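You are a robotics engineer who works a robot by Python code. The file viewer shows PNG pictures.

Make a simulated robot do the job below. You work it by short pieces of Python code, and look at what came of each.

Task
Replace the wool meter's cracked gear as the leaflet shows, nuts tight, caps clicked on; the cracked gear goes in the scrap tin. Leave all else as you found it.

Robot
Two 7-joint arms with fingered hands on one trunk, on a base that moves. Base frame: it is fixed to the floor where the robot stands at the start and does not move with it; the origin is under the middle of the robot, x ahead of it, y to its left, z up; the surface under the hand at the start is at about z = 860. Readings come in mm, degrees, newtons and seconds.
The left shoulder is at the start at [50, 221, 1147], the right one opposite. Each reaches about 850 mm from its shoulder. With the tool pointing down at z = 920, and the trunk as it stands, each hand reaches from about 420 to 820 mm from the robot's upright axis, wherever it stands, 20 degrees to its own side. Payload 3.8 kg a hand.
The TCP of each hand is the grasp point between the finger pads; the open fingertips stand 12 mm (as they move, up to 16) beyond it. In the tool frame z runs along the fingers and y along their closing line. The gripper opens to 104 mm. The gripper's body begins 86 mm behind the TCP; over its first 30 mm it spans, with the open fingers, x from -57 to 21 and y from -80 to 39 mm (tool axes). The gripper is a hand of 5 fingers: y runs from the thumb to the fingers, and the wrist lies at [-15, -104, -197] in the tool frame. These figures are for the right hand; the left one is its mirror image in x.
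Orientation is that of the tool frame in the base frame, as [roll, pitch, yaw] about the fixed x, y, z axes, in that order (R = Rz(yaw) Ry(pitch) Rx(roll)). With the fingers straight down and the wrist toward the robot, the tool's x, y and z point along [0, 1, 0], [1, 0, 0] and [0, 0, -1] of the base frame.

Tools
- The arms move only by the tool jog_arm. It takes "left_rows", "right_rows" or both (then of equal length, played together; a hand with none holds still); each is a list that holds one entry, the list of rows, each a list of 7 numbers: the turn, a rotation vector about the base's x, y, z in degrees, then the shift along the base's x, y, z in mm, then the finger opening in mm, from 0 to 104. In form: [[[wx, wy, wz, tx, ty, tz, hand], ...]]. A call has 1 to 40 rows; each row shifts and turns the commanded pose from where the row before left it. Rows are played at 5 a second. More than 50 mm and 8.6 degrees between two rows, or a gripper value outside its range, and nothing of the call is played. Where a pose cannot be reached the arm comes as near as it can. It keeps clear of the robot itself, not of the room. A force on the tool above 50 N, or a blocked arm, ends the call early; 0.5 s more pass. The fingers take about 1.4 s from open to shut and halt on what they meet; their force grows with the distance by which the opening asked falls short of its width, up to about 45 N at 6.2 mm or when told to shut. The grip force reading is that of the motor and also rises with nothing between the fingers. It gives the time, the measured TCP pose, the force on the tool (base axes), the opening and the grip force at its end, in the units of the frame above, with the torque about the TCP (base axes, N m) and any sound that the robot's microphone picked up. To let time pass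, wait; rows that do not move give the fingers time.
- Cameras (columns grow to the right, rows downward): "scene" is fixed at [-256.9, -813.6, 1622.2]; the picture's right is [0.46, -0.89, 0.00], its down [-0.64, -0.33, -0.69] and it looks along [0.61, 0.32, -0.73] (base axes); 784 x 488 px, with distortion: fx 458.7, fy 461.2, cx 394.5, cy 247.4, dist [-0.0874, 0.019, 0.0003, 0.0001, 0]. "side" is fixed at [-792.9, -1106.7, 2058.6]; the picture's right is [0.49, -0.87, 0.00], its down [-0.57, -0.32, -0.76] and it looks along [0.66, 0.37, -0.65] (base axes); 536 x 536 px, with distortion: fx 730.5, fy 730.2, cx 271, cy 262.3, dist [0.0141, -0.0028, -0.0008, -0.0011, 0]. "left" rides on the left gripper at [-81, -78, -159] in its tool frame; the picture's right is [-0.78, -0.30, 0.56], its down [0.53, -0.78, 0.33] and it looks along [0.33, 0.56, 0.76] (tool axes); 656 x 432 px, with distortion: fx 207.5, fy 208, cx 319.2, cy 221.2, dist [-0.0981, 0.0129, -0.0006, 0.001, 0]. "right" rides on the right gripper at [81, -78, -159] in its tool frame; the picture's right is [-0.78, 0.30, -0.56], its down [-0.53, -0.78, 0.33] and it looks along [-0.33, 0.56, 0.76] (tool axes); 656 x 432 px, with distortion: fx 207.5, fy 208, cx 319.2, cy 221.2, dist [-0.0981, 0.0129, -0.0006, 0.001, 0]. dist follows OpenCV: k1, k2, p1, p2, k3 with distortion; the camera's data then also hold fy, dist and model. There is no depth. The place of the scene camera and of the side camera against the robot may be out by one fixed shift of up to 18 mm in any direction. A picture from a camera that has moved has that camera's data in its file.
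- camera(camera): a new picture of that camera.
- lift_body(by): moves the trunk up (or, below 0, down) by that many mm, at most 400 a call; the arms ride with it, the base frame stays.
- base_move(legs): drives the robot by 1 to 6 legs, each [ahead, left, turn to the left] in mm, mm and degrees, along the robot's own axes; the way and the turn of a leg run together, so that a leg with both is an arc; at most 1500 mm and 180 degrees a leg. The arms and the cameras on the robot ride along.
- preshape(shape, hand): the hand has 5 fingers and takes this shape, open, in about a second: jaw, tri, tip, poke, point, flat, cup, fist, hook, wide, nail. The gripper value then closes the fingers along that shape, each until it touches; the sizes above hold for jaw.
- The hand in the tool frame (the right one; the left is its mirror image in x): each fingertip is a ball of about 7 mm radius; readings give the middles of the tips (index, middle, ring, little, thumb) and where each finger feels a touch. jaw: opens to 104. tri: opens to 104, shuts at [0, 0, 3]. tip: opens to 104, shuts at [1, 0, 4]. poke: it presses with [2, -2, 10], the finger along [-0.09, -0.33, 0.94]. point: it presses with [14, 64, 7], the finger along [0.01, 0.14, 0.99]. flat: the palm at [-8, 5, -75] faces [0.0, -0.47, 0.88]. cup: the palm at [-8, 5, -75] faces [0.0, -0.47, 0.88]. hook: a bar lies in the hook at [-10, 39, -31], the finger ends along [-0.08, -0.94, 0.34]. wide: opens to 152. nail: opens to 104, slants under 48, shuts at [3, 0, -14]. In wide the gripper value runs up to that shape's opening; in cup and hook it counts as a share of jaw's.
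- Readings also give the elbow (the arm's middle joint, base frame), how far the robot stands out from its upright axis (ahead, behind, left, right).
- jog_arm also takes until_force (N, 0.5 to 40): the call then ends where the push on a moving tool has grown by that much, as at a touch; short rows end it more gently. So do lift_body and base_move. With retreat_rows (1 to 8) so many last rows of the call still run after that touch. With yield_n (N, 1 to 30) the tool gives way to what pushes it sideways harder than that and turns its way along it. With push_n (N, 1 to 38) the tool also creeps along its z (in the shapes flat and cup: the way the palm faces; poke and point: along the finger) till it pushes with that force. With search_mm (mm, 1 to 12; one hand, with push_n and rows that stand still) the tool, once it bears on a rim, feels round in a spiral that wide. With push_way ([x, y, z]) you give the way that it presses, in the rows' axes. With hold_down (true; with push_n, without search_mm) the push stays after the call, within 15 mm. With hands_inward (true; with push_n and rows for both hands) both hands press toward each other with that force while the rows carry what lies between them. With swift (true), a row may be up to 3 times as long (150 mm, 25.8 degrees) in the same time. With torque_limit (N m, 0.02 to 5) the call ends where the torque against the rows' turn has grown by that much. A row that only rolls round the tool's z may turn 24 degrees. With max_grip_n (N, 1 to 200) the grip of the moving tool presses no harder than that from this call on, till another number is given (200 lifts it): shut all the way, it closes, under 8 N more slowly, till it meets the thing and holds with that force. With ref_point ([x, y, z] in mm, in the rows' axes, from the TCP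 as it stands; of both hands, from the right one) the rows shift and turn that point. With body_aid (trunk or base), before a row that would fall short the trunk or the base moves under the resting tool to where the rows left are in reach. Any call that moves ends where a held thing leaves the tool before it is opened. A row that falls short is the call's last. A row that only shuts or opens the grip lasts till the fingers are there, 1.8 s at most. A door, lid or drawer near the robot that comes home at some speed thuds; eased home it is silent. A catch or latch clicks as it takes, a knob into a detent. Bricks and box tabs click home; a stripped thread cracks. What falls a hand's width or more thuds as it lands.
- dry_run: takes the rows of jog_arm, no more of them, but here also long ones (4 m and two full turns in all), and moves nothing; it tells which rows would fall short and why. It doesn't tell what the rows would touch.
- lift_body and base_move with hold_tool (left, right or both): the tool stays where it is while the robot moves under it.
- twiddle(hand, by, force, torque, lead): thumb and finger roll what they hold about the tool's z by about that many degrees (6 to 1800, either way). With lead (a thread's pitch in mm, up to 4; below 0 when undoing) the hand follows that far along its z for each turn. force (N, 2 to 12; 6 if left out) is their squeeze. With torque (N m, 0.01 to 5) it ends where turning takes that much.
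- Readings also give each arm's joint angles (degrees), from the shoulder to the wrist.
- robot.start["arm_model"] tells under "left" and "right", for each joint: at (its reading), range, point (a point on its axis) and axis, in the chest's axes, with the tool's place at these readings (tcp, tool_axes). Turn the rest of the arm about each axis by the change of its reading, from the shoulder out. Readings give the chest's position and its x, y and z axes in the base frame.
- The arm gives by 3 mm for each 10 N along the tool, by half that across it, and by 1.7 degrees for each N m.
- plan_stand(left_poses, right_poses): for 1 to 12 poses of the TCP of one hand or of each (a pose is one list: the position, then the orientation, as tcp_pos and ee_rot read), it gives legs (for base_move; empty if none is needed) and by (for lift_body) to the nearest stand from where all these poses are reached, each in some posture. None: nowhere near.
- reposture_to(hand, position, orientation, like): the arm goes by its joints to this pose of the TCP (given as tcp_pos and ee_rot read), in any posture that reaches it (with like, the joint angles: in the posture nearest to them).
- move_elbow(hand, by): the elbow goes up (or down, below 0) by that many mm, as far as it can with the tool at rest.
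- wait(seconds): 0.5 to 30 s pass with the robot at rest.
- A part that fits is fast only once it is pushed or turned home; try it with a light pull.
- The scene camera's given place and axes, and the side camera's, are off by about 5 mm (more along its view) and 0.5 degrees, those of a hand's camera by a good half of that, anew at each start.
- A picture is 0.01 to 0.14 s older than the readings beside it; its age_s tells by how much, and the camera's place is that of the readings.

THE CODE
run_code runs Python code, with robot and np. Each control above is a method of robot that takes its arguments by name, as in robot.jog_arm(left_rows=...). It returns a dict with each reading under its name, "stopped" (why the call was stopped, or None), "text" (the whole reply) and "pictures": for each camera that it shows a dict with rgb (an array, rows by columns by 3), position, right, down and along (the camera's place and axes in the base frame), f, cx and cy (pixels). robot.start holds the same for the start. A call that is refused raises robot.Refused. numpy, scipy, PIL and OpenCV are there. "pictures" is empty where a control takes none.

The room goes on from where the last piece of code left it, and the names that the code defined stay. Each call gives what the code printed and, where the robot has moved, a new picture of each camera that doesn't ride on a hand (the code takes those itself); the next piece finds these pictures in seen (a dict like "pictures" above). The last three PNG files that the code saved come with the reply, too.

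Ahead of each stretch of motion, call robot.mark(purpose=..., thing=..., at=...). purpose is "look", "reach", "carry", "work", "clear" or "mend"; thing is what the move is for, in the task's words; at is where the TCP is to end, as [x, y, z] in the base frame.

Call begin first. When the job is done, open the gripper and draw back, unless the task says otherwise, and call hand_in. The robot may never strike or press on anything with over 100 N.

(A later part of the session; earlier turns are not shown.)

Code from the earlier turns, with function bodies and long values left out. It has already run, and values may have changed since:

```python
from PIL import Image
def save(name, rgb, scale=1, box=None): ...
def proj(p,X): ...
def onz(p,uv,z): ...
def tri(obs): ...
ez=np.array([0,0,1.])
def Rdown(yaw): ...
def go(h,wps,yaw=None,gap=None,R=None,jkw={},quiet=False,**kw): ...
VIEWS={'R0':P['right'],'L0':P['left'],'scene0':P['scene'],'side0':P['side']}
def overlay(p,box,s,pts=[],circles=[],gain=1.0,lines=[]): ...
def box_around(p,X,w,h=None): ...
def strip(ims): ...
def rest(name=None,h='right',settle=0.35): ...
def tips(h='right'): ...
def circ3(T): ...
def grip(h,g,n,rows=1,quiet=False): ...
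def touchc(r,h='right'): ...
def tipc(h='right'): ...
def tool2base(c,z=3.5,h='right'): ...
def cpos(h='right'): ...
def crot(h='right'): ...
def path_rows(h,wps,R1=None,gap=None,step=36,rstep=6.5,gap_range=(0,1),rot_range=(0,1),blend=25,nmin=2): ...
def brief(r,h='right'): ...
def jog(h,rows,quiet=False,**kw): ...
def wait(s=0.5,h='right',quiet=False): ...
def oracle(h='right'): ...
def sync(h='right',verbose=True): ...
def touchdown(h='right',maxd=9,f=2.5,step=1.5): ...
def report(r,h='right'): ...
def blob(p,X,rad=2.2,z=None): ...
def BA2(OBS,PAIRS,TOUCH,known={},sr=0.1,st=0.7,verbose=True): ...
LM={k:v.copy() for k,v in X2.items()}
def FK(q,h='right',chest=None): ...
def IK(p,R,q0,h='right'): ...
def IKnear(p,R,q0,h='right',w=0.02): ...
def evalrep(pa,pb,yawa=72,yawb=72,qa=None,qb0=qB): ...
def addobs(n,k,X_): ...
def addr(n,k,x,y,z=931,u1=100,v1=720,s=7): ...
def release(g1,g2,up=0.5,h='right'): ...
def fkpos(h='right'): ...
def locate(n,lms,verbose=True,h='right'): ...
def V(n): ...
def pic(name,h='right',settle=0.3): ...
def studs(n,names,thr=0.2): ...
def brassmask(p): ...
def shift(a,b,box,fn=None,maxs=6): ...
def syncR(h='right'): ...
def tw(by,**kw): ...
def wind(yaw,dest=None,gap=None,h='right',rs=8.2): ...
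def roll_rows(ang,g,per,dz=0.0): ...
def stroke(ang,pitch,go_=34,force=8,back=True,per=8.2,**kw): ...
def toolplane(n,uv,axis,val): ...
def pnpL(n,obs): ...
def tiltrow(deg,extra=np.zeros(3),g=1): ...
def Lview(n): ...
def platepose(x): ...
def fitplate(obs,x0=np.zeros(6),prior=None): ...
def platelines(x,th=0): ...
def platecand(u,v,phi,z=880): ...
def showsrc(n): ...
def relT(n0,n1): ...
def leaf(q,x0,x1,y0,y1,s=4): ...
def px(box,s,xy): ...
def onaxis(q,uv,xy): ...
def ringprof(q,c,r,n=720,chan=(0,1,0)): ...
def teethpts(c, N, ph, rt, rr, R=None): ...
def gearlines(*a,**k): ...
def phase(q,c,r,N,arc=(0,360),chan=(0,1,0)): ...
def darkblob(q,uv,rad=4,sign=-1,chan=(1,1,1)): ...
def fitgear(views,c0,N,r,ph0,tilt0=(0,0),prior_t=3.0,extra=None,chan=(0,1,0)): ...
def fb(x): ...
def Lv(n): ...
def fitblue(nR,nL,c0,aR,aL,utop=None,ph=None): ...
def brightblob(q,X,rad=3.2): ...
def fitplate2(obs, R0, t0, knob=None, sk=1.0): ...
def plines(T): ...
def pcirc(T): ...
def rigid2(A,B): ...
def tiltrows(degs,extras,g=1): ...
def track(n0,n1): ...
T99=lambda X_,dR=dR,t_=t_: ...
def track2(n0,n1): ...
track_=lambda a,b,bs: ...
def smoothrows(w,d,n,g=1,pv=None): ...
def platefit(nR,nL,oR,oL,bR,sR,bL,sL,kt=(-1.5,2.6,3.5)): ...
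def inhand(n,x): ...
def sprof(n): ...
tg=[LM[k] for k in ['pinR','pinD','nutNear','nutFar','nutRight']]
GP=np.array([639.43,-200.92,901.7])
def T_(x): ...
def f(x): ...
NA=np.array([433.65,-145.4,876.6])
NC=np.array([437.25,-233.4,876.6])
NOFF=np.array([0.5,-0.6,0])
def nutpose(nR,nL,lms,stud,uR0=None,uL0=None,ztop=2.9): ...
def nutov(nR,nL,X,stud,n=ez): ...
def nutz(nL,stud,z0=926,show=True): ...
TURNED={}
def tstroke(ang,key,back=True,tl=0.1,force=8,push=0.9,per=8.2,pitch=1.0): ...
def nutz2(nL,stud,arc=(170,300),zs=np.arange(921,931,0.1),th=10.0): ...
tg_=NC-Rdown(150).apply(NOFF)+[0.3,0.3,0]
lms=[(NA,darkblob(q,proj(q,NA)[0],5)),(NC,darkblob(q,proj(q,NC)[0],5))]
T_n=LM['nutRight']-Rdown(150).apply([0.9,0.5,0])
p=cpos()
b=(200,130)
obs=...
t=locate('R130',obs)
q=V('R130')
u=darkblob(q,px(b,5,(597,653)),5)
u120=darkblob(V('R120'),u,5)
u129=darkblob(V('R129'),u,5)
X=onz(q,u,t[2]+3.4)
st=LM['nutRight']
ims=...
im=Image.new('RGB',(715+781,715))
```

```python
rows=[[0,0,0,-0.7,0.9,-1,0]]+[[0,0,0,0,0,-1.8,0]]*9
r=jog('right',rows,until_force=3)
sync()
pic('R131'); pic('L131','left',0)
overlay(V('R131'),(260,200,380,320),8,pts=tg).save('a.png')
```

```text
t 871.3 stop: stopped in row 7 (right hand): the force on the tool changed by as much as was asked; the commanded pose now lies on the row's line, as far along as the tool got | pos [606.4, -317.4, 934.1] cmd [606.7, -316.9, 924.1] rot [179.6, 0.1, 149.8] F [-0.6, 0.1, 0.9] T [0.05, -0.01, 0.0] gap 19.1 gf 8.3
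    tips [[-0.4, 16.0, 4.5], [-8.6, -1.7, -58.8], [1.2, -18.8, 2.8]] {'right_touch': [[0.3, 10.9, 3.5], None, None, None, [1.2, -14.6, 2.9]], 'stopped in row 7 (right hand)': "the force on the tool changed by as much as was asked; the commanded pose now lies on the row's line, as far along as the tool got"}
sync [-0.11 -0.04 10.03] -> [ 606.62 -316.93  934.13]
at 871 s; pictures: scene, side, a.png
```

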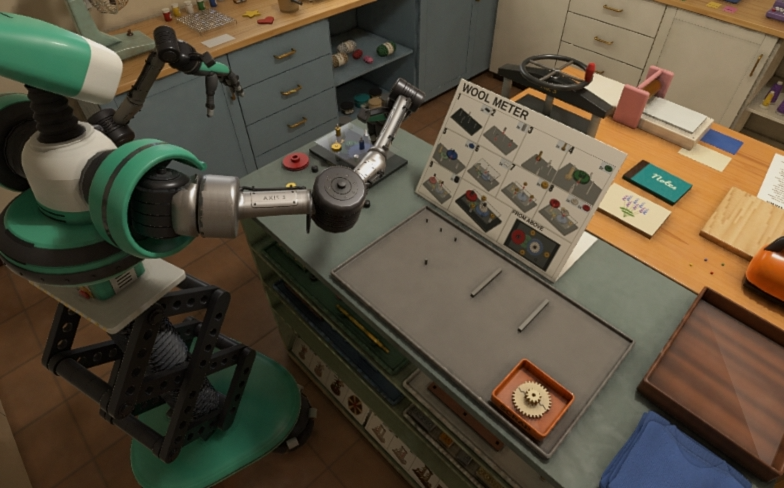

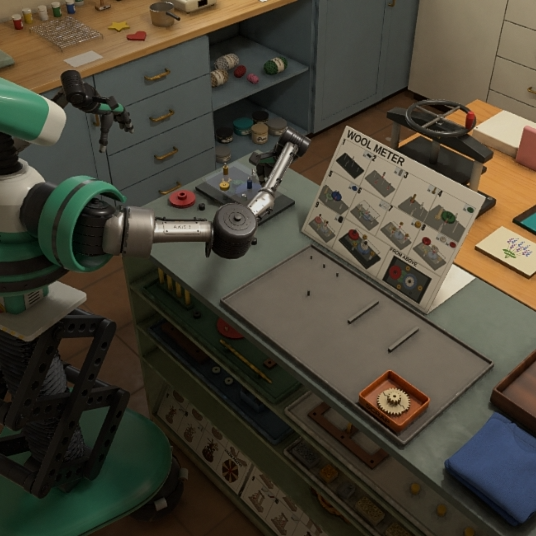

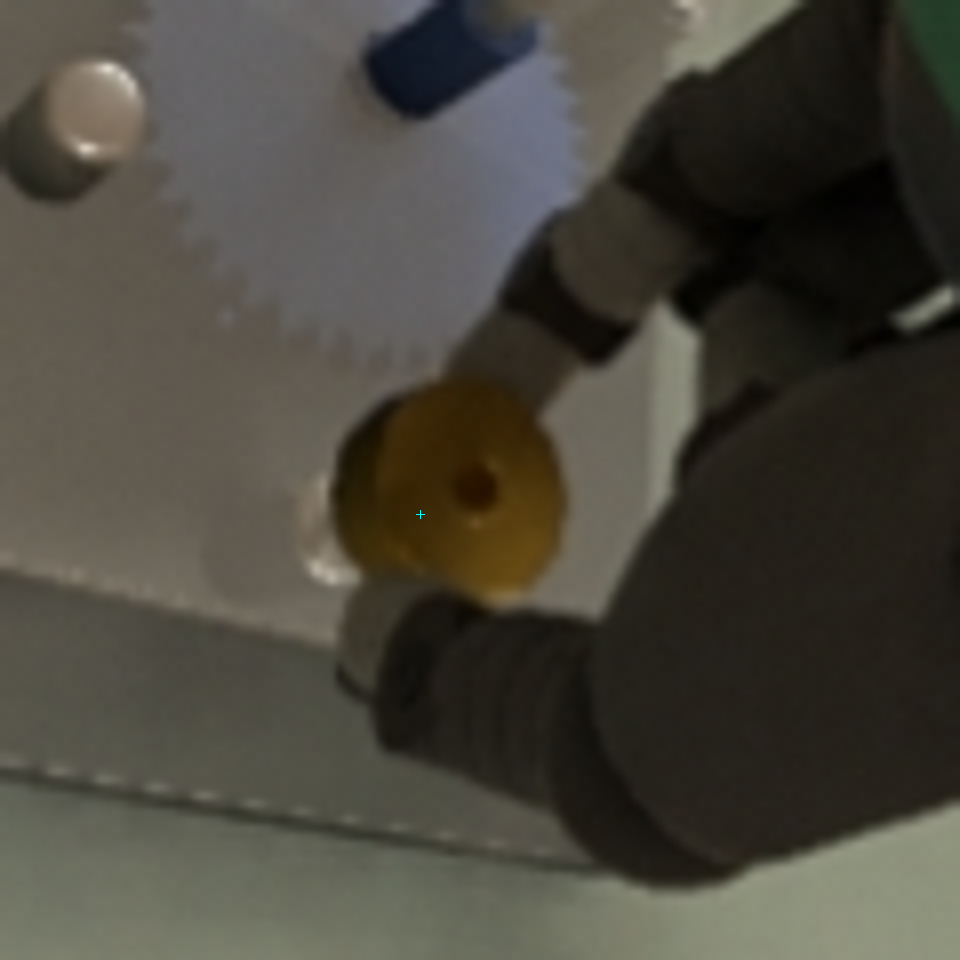

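```python
r=jog('right',[[0,0,0,0,0,-1.6,0]]*6,until_force=3)
sync()
pic('R132'); pic('L132','left',0)
overlay(V('R132'),(260,200,380,320),8,pts=tg).save('a.png')
overlay(Lv('L132'),(585,0,656,65),11,circles=[(np.r_[st[:2],928.5],13.1)],pts=[st],lines=[(st,st-ez*21)],gain=1.3).save('b.png')
```

```text
t 872.6 stop: stopped in row 4 (right hand): the force on the tool changed by as much as was asked; the commanded pose now lies on the row's line, as far along as the tool got | pos [606.2, -317.3, 933.8] cmd [606.6, -316.9, 924.5] rot [179.6, 0.1, 149.8] F [-0.6, 0.7, 1.3] T [-0.02, -0.01, -0.01] gap 19.2 gf 8.2
    tips [[-0.4, 16.0, 4.5], [-8.6, -1.7, -58.8], [0.3, -18.9, 2.9]] {'right_touch': [[-0.7, 10.2, 4.0], None, None, None, [-0.2, -13.7, 3.5]], 'stopped in row 4 (right hand)': "the force on the tool changed by as much as was asked; the commanded pose now lies on the row's line, as far along as the tool got"}
sync [0.05 0.01 9.02] -> [ 606.67 -316.92  933.55]
at 873 s; pictures: scene, side, a.png, b.png
```

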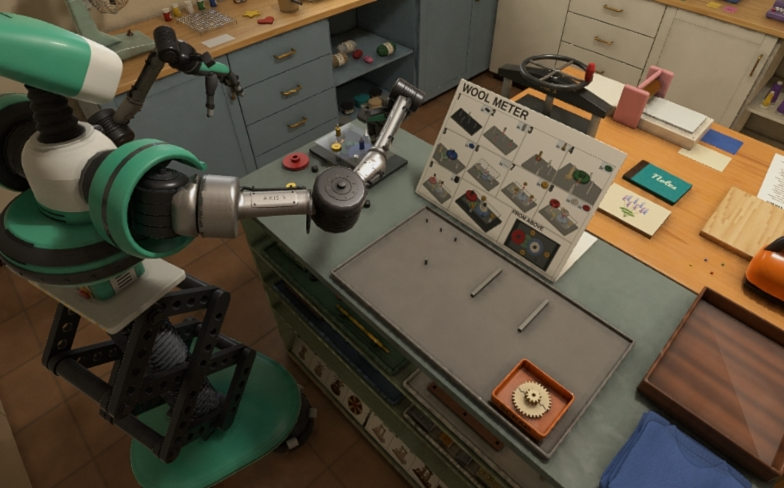

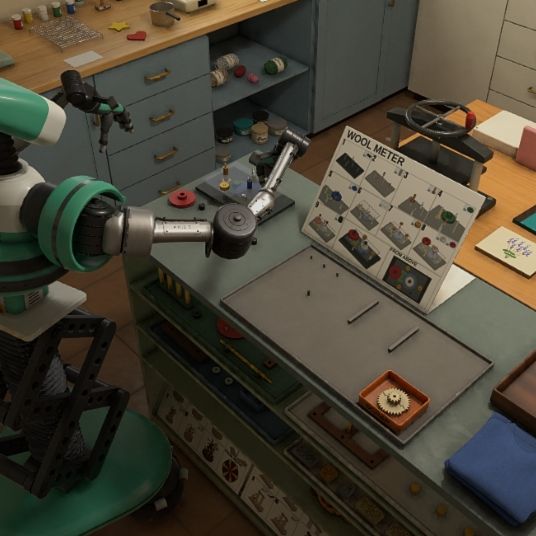

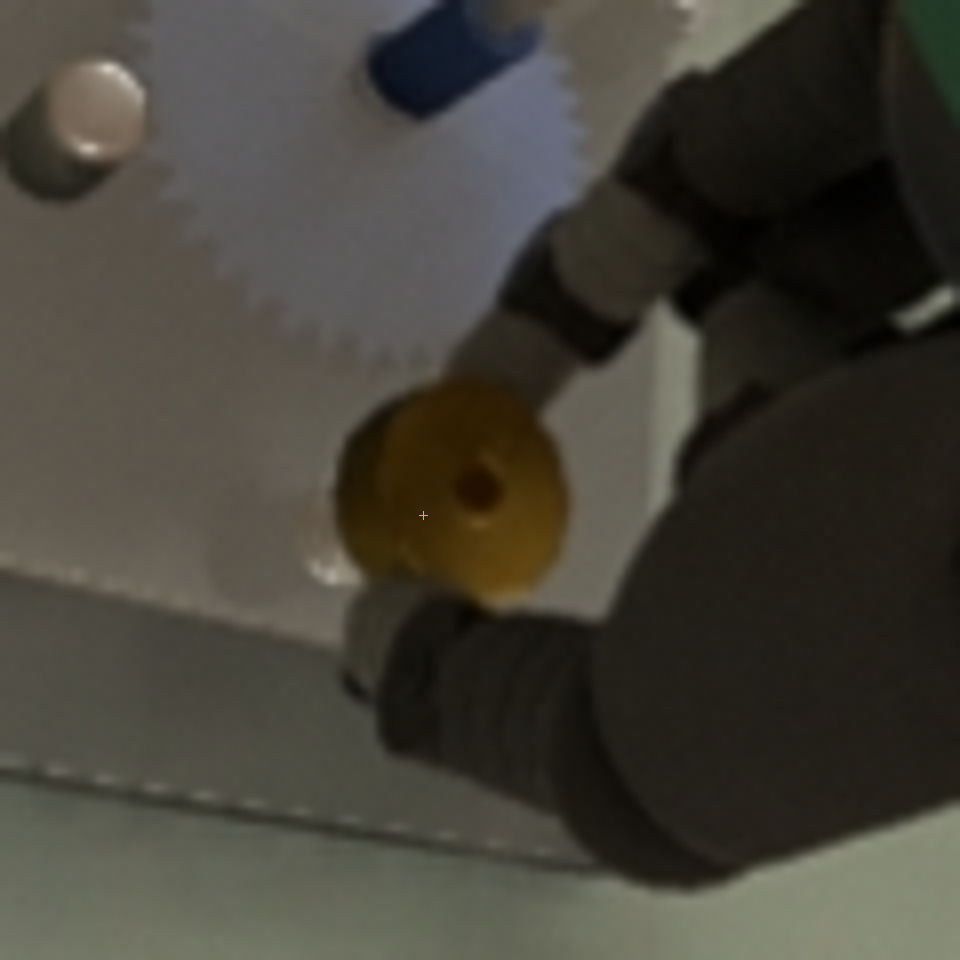

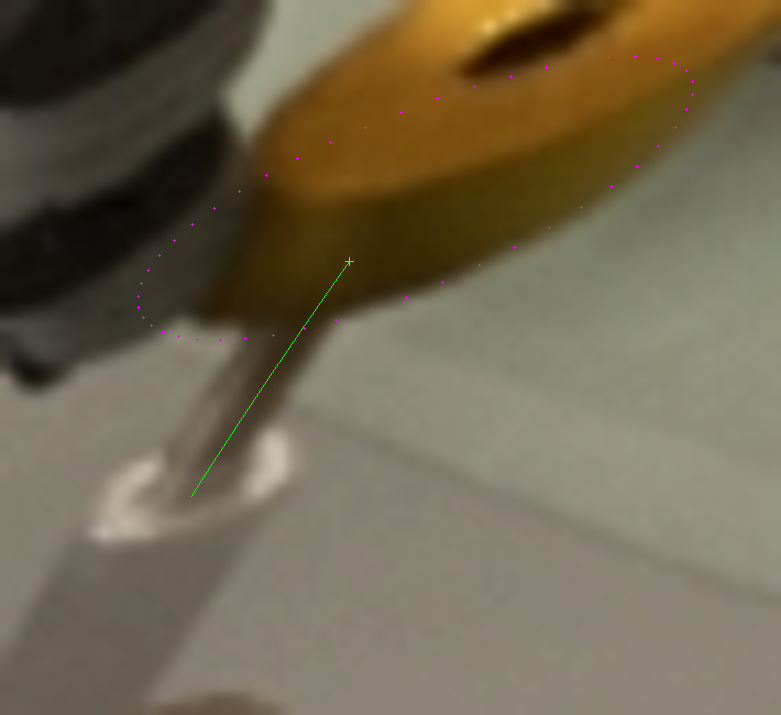

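```python
q=V('R132')
obs=[(X_,darkblob(q,proj(q,X_)[0],2.2,1)) for X_ in (LM['pinR'],GP,LM['nutNear'])]
t=locate('R132',obs); q=V('R132'); ql=Lv('L132')
u=darkblob(q,px((260,200),8,(480,488)),5); uL=px((585,0),11,(537,42))
X,res=tri([(q,u),(ql,uL)]); print(X.round(2),res,(X-st)[:2].round(2),crot().inv().apply(X-t).round(2))
ims=[overlay(q,(275,230,340,295),11,circles=[(X,13.1),(X-ez*9,13.1),(np.r_[st[:2],903.5],7.5)],pts=[X,st],lines=[(st,st-ez*21),(X,X-ez*34)],gain=1.3),
     overlay(ql,(585,0,656,65),11,circles=[(X,13.1),(X-ez*9,13.1),(np.r_[st[:2],903.5],7.5)],pts=[X,st],lines=[(st,st-ez*21),(X,X-ez*34)],gain=1.3)]
im=Image.new('RGB',(715+781,715)); im.paste(ims[0],(0,0)); im.paste(ims[1],(715,0)); im.save('a.png')
# stud top from views in which it was free
q8=V('R118'); q7=V('R117')
print(tri([(q8,px((150,100),3,(745,675))),(Lv('L130'),px((540,0),10,(767,232)))]))
overlay(V('R118'),(370,305,420,345),20,pts=[st],circles=[(np.r_[st[:2],903.5],7.5)],lines=[(st,st-ez*21)]).save('b.png')
```

```text
R132 true tcp [ 606.28 -316.8   933.74] cmd [ 606.67 -316.92  933.55] err [-0.39  0.12  0.19] res [[-0.1, -0.0], [-0.2, 0.2], [0.2, -0.1]]
[ 605.06 -317.31  939.49] [[0.4, -0.1], [0.2, 0.3]] [-1.84 -0.41] [ 0.81 -1.06 -5.74]
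(array([ 606.94, -316.49,  924.87]), [[0.5, 0.1], [-0.3, 0.7]])
at 873 s; pictures: a.png, b.png
```

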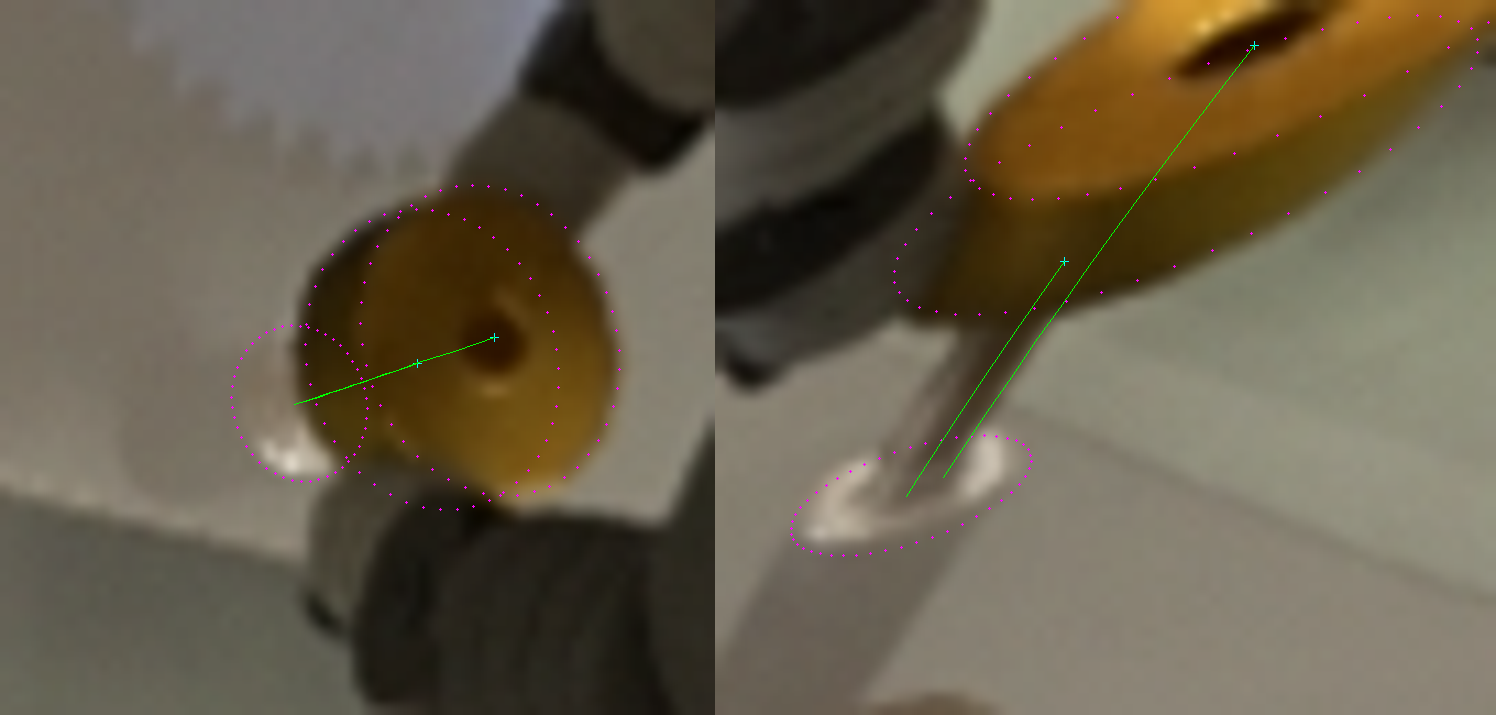

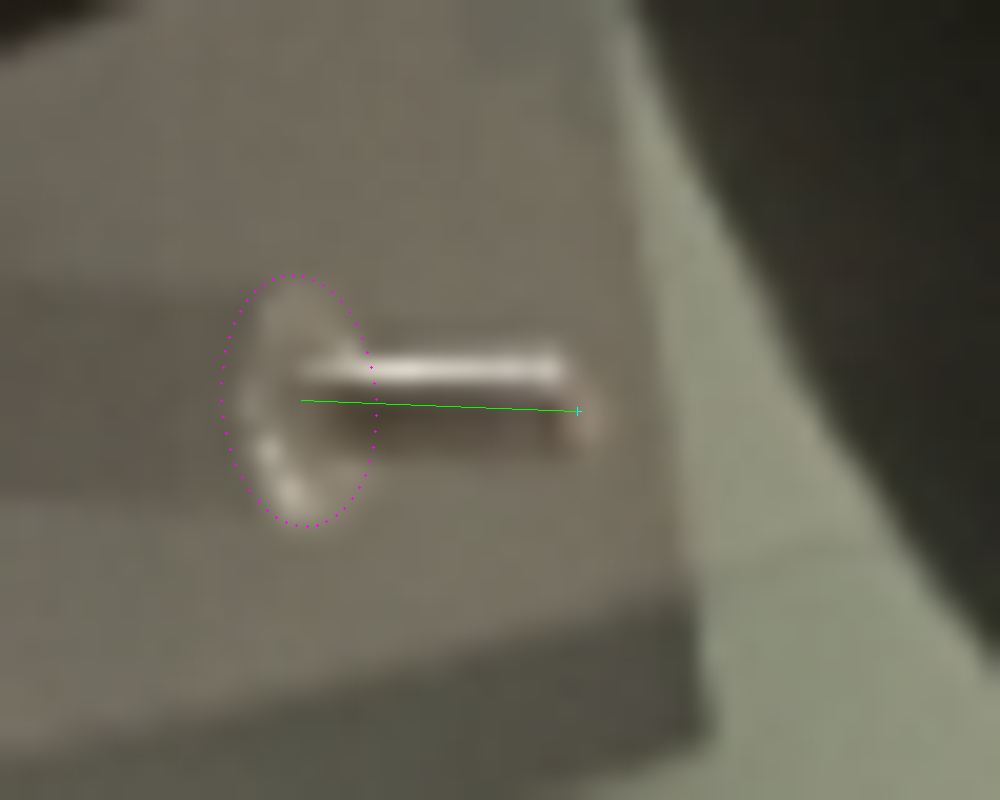

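```python
rows=[[0,0,0,0.9,0.3,0.6,0],[0,0,0,0.9,0.3,0,0]]+[[0,0,0,0,0,-1.6,0]]*7
r=jog('right',rows,until_force=3.5)
sync()
pic('R133'); pic('L133','left',0)
def chk(nR,nL,st,lms,uL=None,ztop=4.5):
    q=V(nR)
    obs=[(X_,darkblob(q,proj(q,X_)[0],2.2,1)) for X_ in lms]
    t=locate(nR,obs); q=V(nR); ql=Lv(nL); X0=t+crot().apply([0.6,-0.5,-ztop])
    u=darkblob(q,proj(q,X0)[0],5); uL=darkblob(ql,proj(ql,X0)[0] if uL is None else uL,6)
    X,res=tri([(q,u),(ql,uL)]); print(X.round(2),res,'off',(X-st)[:2].round(2),'tool',crot().inv().apply(X-t).round(2))
    ims=[]
    for q_ in (q,ql):
        c=proj(q_,X)[0]; x0=int(min(c[0]-40,656-70)); y0=int(max(c[1]-25,0))
        ims.append(overlay(q_,(x0,y0,x0+70,y0+65),10,circles=[(X,13.1),(X-ez*9,13.1),(np.r_[st[:2],903.5],7.5)],pts=[X,st],lines=[(st,st-ez*21)],gain=1.3))
    im=Image.new('RGB',(1400,650)); im.paste(ims[0],(0,0)); im.paste(ims[1],(700,0)); im.save('a.png')
    return X
X=chk('R133','L133',st,(LM['pinR'],GP,LM['nutNear']),ztop=5.5)
```

```text
t 874.7 stop: None | pos [608.7, -315.6, 922.7] cmd [608.5, -316.3, 922.9] rot [179.6, 0.1, 149.8] F [-1.3, 0.7, 0.4] T [-0.02, -0.01, 0.0] gap 19.2 gf 7.8
    tips [[-0.4, 16.0, 4.5], [-8.6, -1.7, -58.8], [0.3, -18.9, 2.9]] {'right_touch': [[-0.1, 11.8, 4.4], None, None, None, [-1.0, -13.5, 2.9]]}
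sync [ 0.05  0.   -0.05] -> [ 608.52 -316.32  922.9 ]
R133 true tcp [ 608.54 -315.5   922.77] cmd [ 608.52 -316.32  922.9 ] err [ 0.01  0.82 -0.13] res [[-0.3, -0.0], [-0.1, 0.2], [0.2, -0.1]]
[ 607.17 -316.27  928.93] [[0.1, -0.0], [0.1, 0.1]] off [0.27 0.63] tool [ 0.8  -1.35 -6.16]
at 875 s; pictures: scene, side, a.png
```

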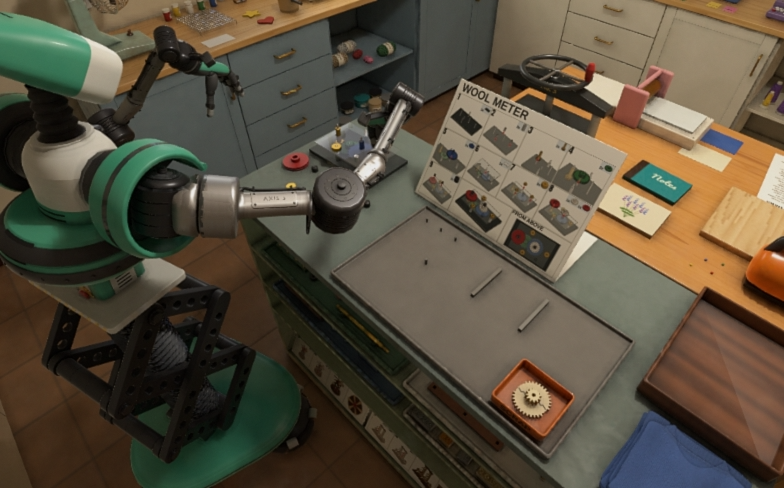

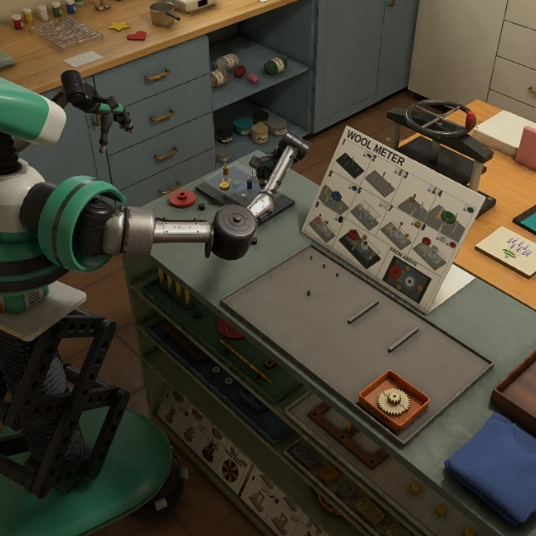

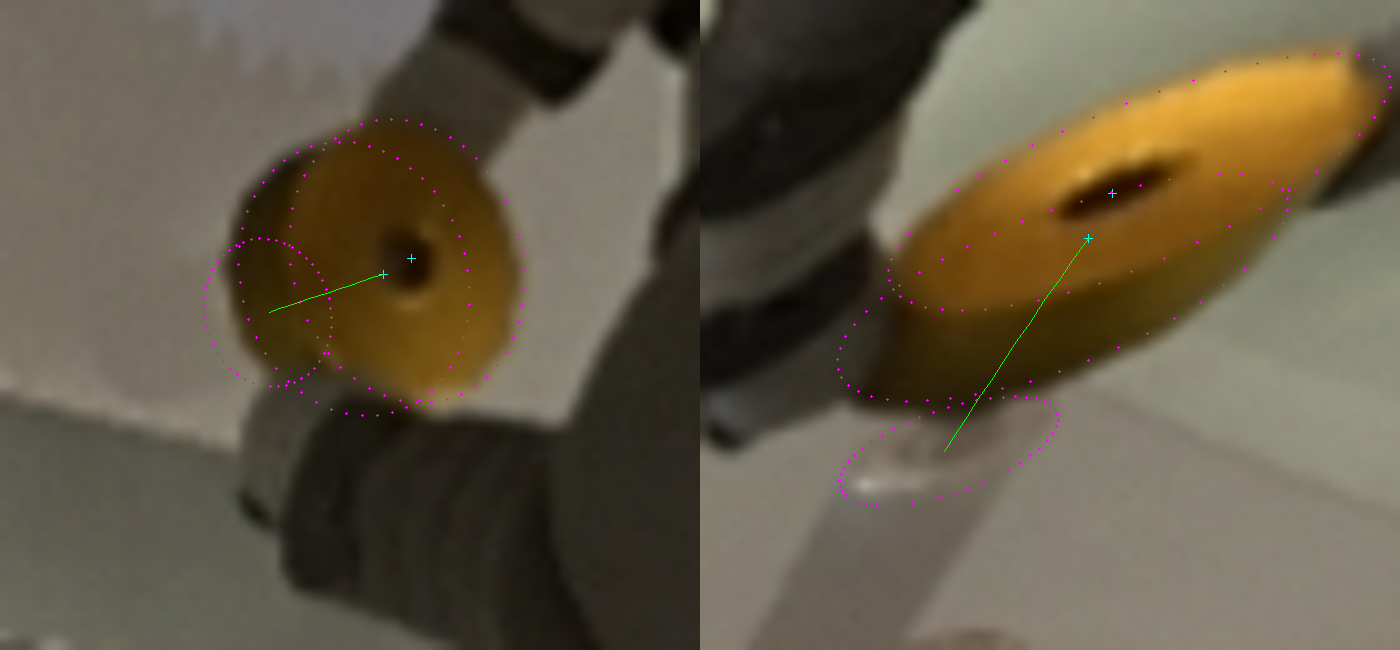

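```python
robot.mark(purpose='work',thing='nut',at=[607.0,-316.6,921.0])
r=jog('right',roll_rows(-108,0,8.2),push_n=2.5,ref_point=[-1.3,-0.8,0],torque_limit=0.15)
syncR(); TURNED['right']=108
d=np.array([607.0,-316.7,924.0])-cpos()
y=crot().as_euler('xyz',degrees=True)[2]
r=jog('right',[[0,0,0,0,0,0,34],[0,0,0,*d,34]]+roll_rows(170-y,34,16))
pic('L134','left',0)
for i in range(4):
    r=tstroke(128,'right',push=0.8)
    if r['stopped']: break
pic('L135','left',0); pic('R135')
ims=[overlay(Lv(n),(586,0,656,65),10,pts=[st],circles=[(np.r_[st[:2],928.5],13.1)],gain=1.3) for n in ('L134','L135')]
im=Image.new('RGB',(1400,650)); im.paste(ims[0],(0,0)); im.paste(ims[1],(700,0)); im.save('a.png')
save('b.png',VIEWS['R135']['rgb'],6,(250,190,380,320))
```

```text
t 878.1 stop: None | pos [607.3, -317.5, 924.7] cmd [608.5, -316.3, 922.9] rot [179.9, 0.2, 41.9] F [-1.5, 0.0, 0.8] T [-0.03, 0.03, 0.04] gap 19.1 gf 8.6
    tips [[1.2, 16.5, 3.9], [-8.6, -1.7, -58.8], [0.3, -18.9, 2.9]] {'right_touch': [[-0.8, 10.4, 4.8], None, None, None, [-0.6, -13.8, 2.7]]}
sync [-1.11 -1.93 -1.01] -> [ 607.41 -318.25  921.89]
t 882.0 stop: None | pos [607.1, -315.2, 925.3] cmd [607.0, -316.7, 924.0] rot [179.6, -0.2, 170.0] F [0.4, 0.2, 0.2] T [0.01, 0.04, -0.04] gap 33.1 gf 0.1
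    tips [[0.3, 23.9, 3.9], [-8.3, -4.0, -46.3], [0.3, -25.5, 2.7]] {}
turn 128 (sum 236) stop  F [-1.3, -1.0, -0.6] Tz 0.07 gf 8.2 touch [[0.7, 12.4, 3.5], [-0.5, -14.2, 3.3]] 
turn 128 (sum 364) stop  F [-2.4, 1.0, 2.1] Tz 0.05 gf 8.4 touch [[-0.5, 12.9, 3.4], [0.8, -13.3, 3.4]] 
turn 128 (sum 492) stop  F [-1.8, 0.2, 2.2] Tz 0.02 gf 6.8 touch [[0.4, 12.4, 3.6], [0.2, -12.1, 2.8]] 
turn 128 (sum 620) stop  F [-0.1, 0.7, 1.4] Tz 0.02 gf 7.8 touch [[-1.3, 12.8, 4.6], [0.6, -12.9, 1.3]]
at 915 s; pictures: scene, side, a.png, b.png
```

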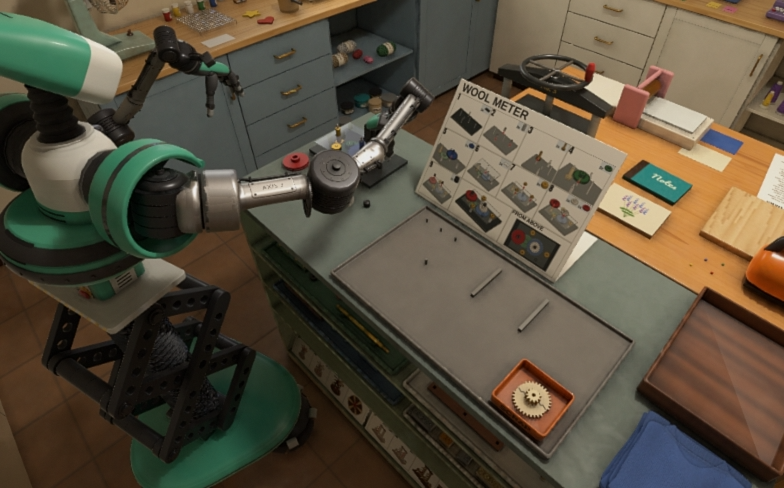

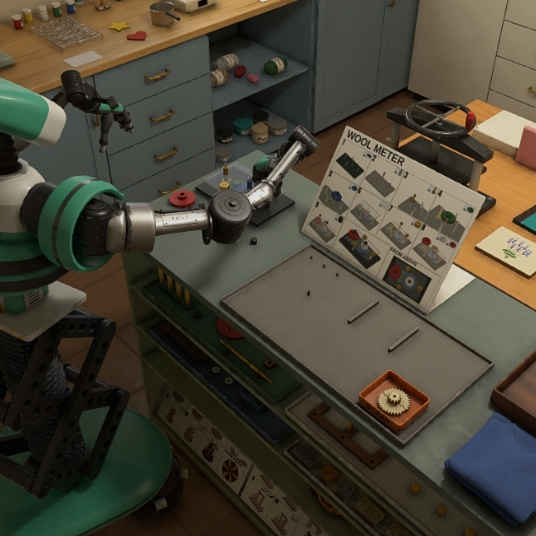

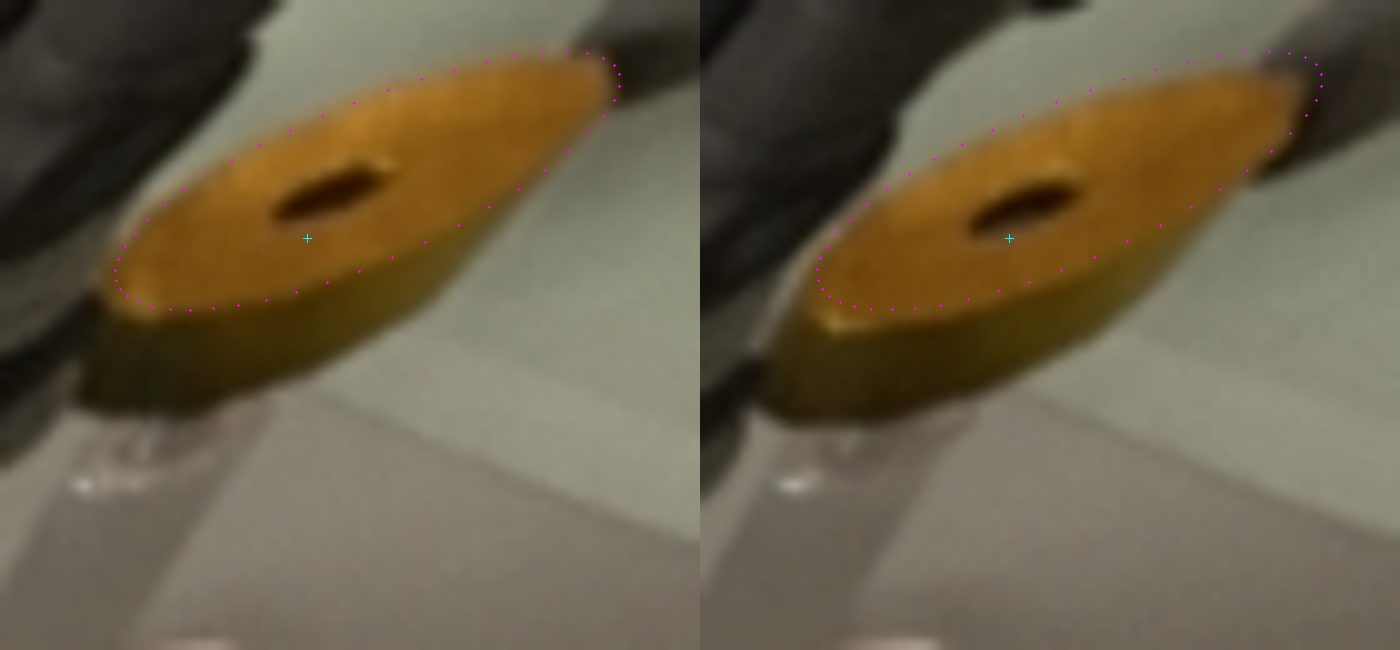

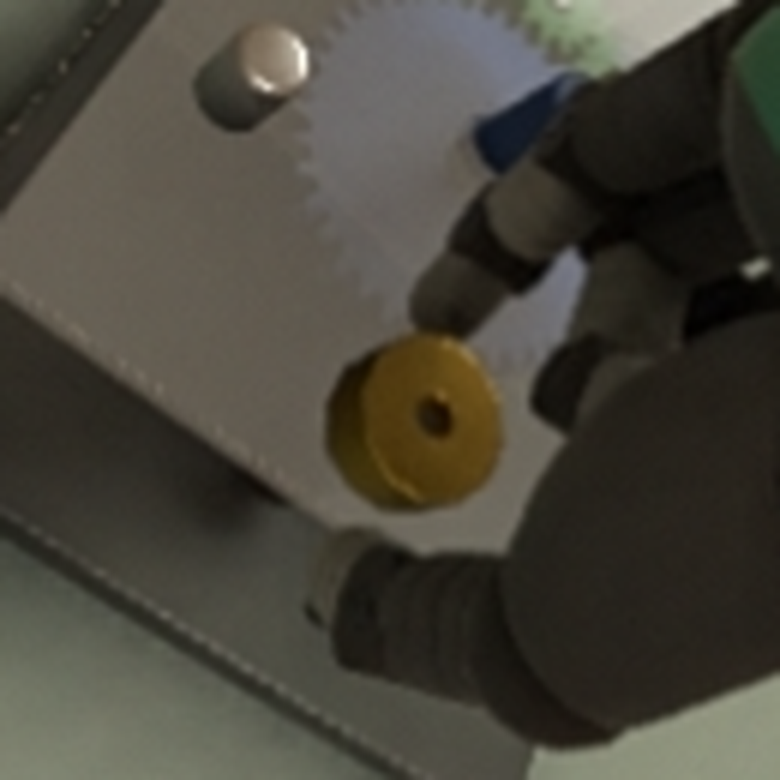

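```python
for i in range(9):
    last=TURNED['right']>1330
    r=tstroke(128,'right',push=0.6,force=15 if last else 8,tl=0.13 if last else 0.11)
    if r['stopped']: break
if r['stopped']:
    syncR(); r=wait(0.5); print(r['right_mean force'])
pic('L136','left',0); pic('R136')
ims=[overlay(Lv(n),(586,0,656,65),10,pts=[st],circles=[(np.r_[st[:2],924.6],13.1)],gain=1.3) for n in ('L2','L136')]
im=Image.new('RGB',(1400,650)); im.paste(ims[0],(0,0)); im.paste(ims[1],(700,0)); im.save('a.png')
save('b.png',VIEWS['R136']['rgb'],6,(250,190,380,320))
```

```text
turn 128 (sum 749) stop  F [-3.3, 0.8, 0.6] Tz 0.06 gf 7.6 touch [[-1.4, 12.3, 3.8], [1.6, -12.9, 4.3]] 
turn 128 (sum 877) stop  F [-2.7, -1.3, -0.5] Tz 0.01 gf 7.9 touch [[-0.1, 11.6, 4.0], [-0.8, -13.4, 2.7]] 
turn 128 (sum 1005) stop  F [0.4, 0.6, 0.3] Tz 0.03 gf 7.8 touch [[-0.2, 12.4, 4.1], [-0.1, -12.9, 3.3]] 
turn 128 (sum 1133) stop  F [0.0, -0.6, -0.4] Tz 0.04 gf 8.4 touch [[-1.4, 12.3, 4.1], [1.2, -12.7, 2.6]] 
turn 128 (sum 1261) stop  F [-0.8, 0.6, 0.0] Tz 0.04 gf 8.7 touch [[-0.8, 11.3, 4.6], [1.4, -13.7, 2.8]] 
turn 128 (sum 1390) stop  F [-1.7, -0.8, 0.6] Tz 0.07 gf 8.5 touch [[0.7, 12.0, 3.4], [-1.2, -13.6, 2.6]] 
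turn 128 (sum 1518) stop  F [-1.5, 0.9, -0.8] Tz 0.06 gf 14.8 touch [[0.4, 12.1, 4.6], [-1.0, -12.5, 2.3]] 
turn 56 (sum 1573) stop stopped in row 9 (right hand): the torque grew by the amount asked; th F [1.3, -2.9, 0.5] Tz 0.18 gf 15.2 touch [[1.4, 11.3, 3.0], [0.9, -13.3, 2.4]] 
sync [ 0.91 -1.91  2.01] -> [ 607.91 -318.61  921.5 ]
t 975.3 stop: None | pos [608.7, -321.0, 920.9] cmd [607.9, -318.6, 921.5] rot [179.4, 0.3, 114.2] F [2.1, -4.1, 0.5] T [0.02, -0.01, 0.17] gap 20.8 gf 15.0
    tips [[1.2, 15.4, 2.9], [-7.7, -1.9, -58.3], [-2.2, -16.1, 3.1]] {'right_mean force': [1.95, -3.9, -0.17], 'right_touch': [[0.8, 11.7, 2.9], None, None, None, [1.8, -12.9, 3.3]]}
[1.95, -3.9, -0.17]
at 975 s; pictures: scene, side, a.png, b.png
```

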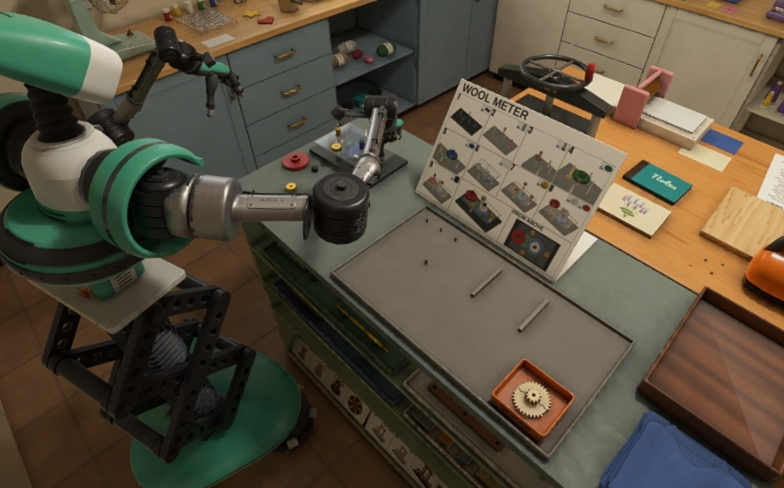

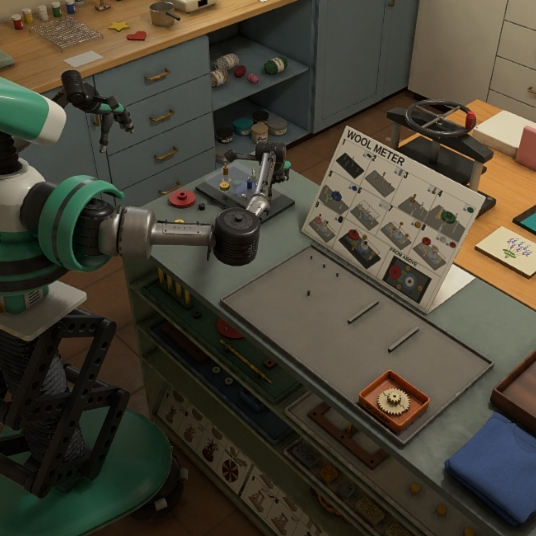

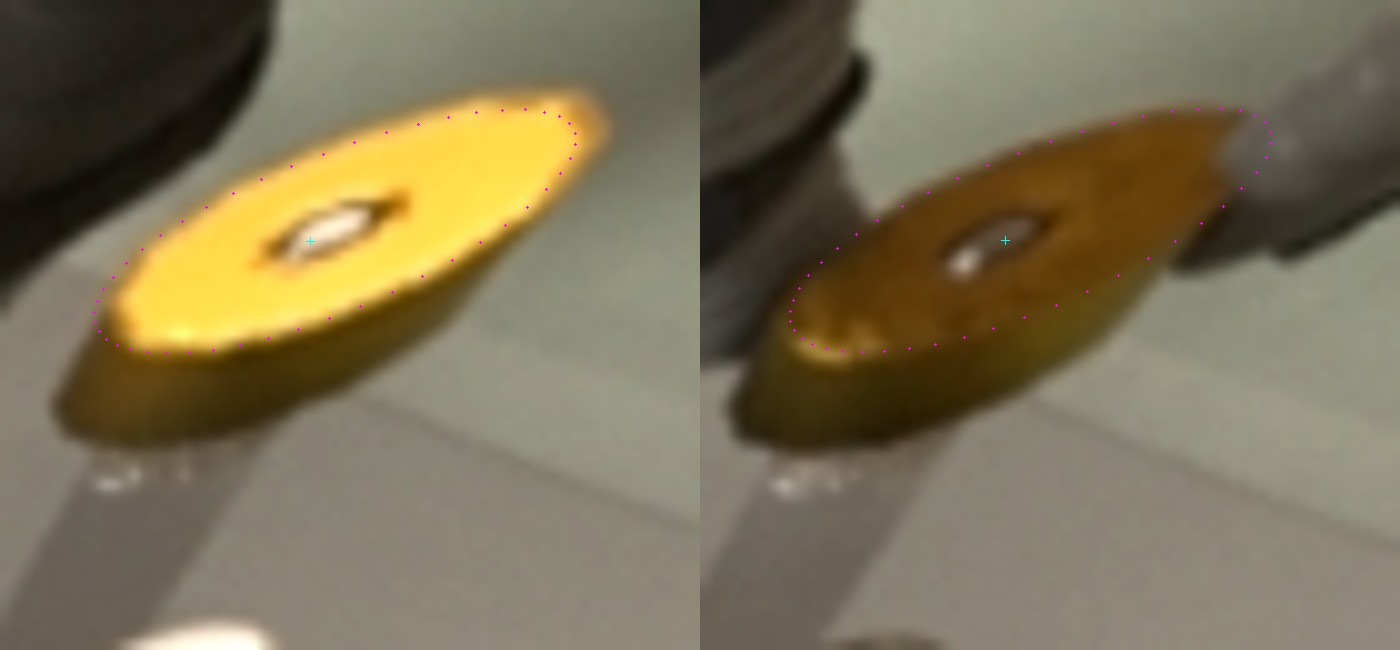

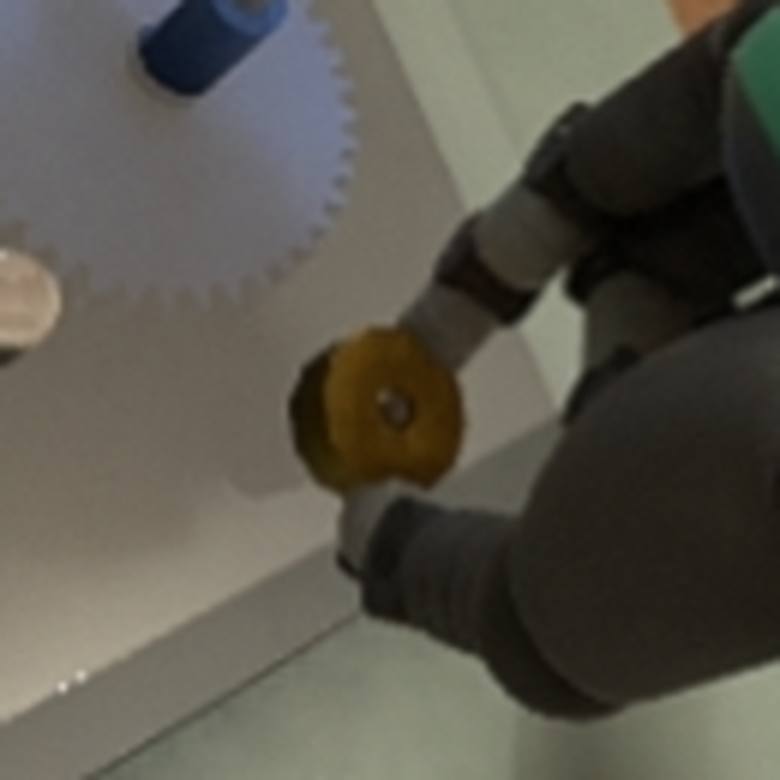

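```python
robot.mark(purpose='clear',thing='nut',at=[607.5,-318.0,950.0])
r=jog('right',[[0,0,0,0,0,0,40]],quiet=True)
tg_=NA-Rdown(130).apply(NOFF)+[0.3,0.7,0]; tg_[2]=874.8
robot.mark(purpose='reach',thing='nut',at=[float(v) for v in tg_])
p=cpos()
r=go('right',[[p[0],p[1],962],[tg_[0],tg_[1],935],tg_],yaw=130,gap=38,rot_range=(0.1,0.8),blend=[20,35],step=34)
pic('R137'); pic('L137','left',0)
q=V('R137'); ql=Lv('L137')
lms=[(NA,darkblob(q,proj(q,NA)[0],5))]
t=locate('R137',lms); print('nut in tool',crot().inv().apply(NA-t).round(2))
overlay(V('R137'),(220,160,380,340),5,circles=[(NA,13.1)],pts=[NA]).save('a.png')
```

```text
t 980.5 stop: None | pos [433.1, -145.4, 873.5] cmd [434.7, -144.7, 874.8] rot [-179.8, -0.2, 129.6] F [0.1, -0.3, -0.2] T [-0.01, 0.0, 0.01] gap 38.9 gf 0.0
    tips [[0.2, 26.1, 3.9], [-8.4, -4.2, -47.5], [0.8, -26.9, 2.9]] {}
R137 true tcp [ 433.02 -145.34  873.87] cmd [ 434.73 -144.7   874.8 ] err [-1.71 -0.64 -0.93] res [[-0.0, 0.1]]
nut in tool [-0.45  0.44 -2.73]
at 981 s; pictures: scene, side, a.png
```

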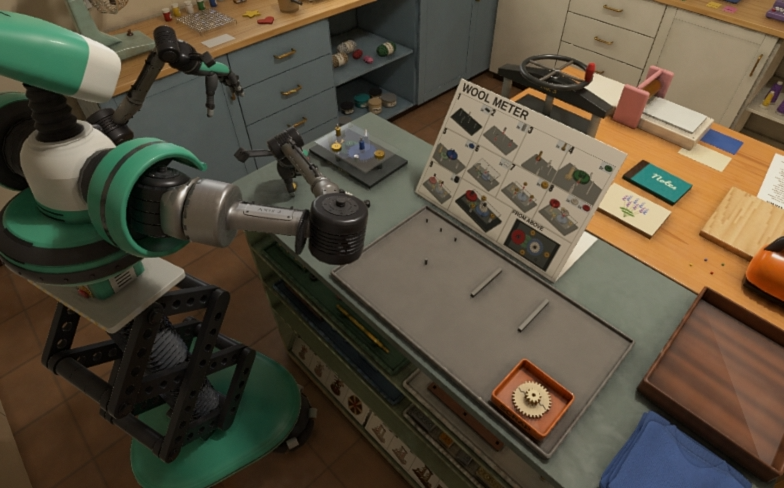

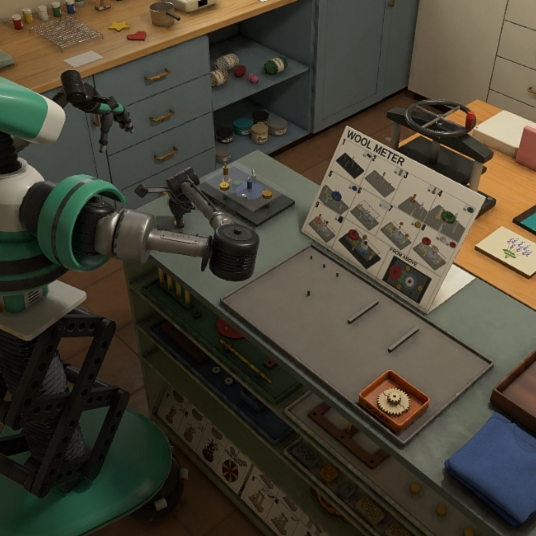

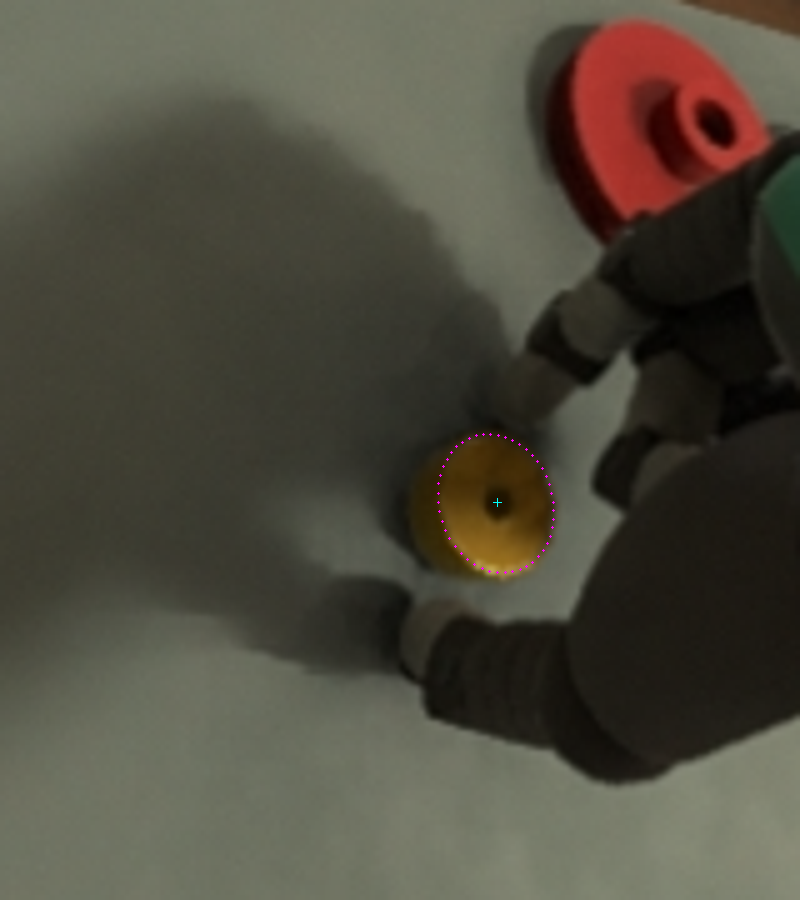

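```python
r=grip('right',0,8)
st=LM['nutFar']
T_n=st-Rdown(130).apply([0.3,0.0,0]); T_n[2]=941.3
robot.mark(purpose='carry',thing='nut',at=[float(T_n[0]),float(T_n[1]),924.0])
p=cpos()
r=go('right',[[p[0],p[1],955],[T_n[0],T_n[1],968],T_n],blend=[50,18],step=32)
pic('R138'); pic('L138','left',0)
overlay(V('R138'),(160,130,400,330),5,pts=tg+[GP]).save('b.png')
X=chk('R138','L138',st,(LM['pinR'],GP,LM['nutNear']),ztop=3)
```

```text
t 982.0 stop: None | pos [433.3, -145.8, 873.7] cmd [434.7, -144.7, 874.8] rot [-179.6, -0.2, 129.6] F [0.2, 0.4, 0.4] T [0.0, -0.02, -0.04] gap 24.0 gf 8.2
    tips [[1.2, 19.5, 4.5], [-9.3, -3.9, -52.0], [0.6, -17.1, 2.6]] {'right_mean force': [-0.01, -0.07, 0.12], 'right_touch': [[0.8, 14.3, 3.7], None, None, None, [-1.5, -10.8, 2.6]]}
t 986.0 stop: None | pos [690.1, -225.9, 940.6] cmd [689.7, -225.8, 941.3] rot [-179.8, 0.1, 129.8] F [0.9, -0.3, -0.4] T [0.01, 0.01, 0.01] gap 24.0 gf 8.0
    tips [[1.2, 19.5, 4.5], [-8.2, -3.3, -58.8], [0.5, -17.1, 1.9]] {'right_touch': [[1.6, 14.1, 2.7], None, None, None, [-0.7, -11.2, 2.8]]}
R138 true tcp [ 690.08 -225.3   939.45] cmd [ 689.68 -225.85  941.3 ] err [ 0.4   0.55 -1.85] res [[-0.3, -0.1], [-0.4, -0.5], [1.5, 0.8]]
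[ 689.36 -223.5   946.15] [[0.2, -0.2], [0.1, 0.1]] off [-0.13  2.12] tool [ 1.84  0.61 -6.7 ]
at 986 s; pictures: scene, side, b.png, a.png
```

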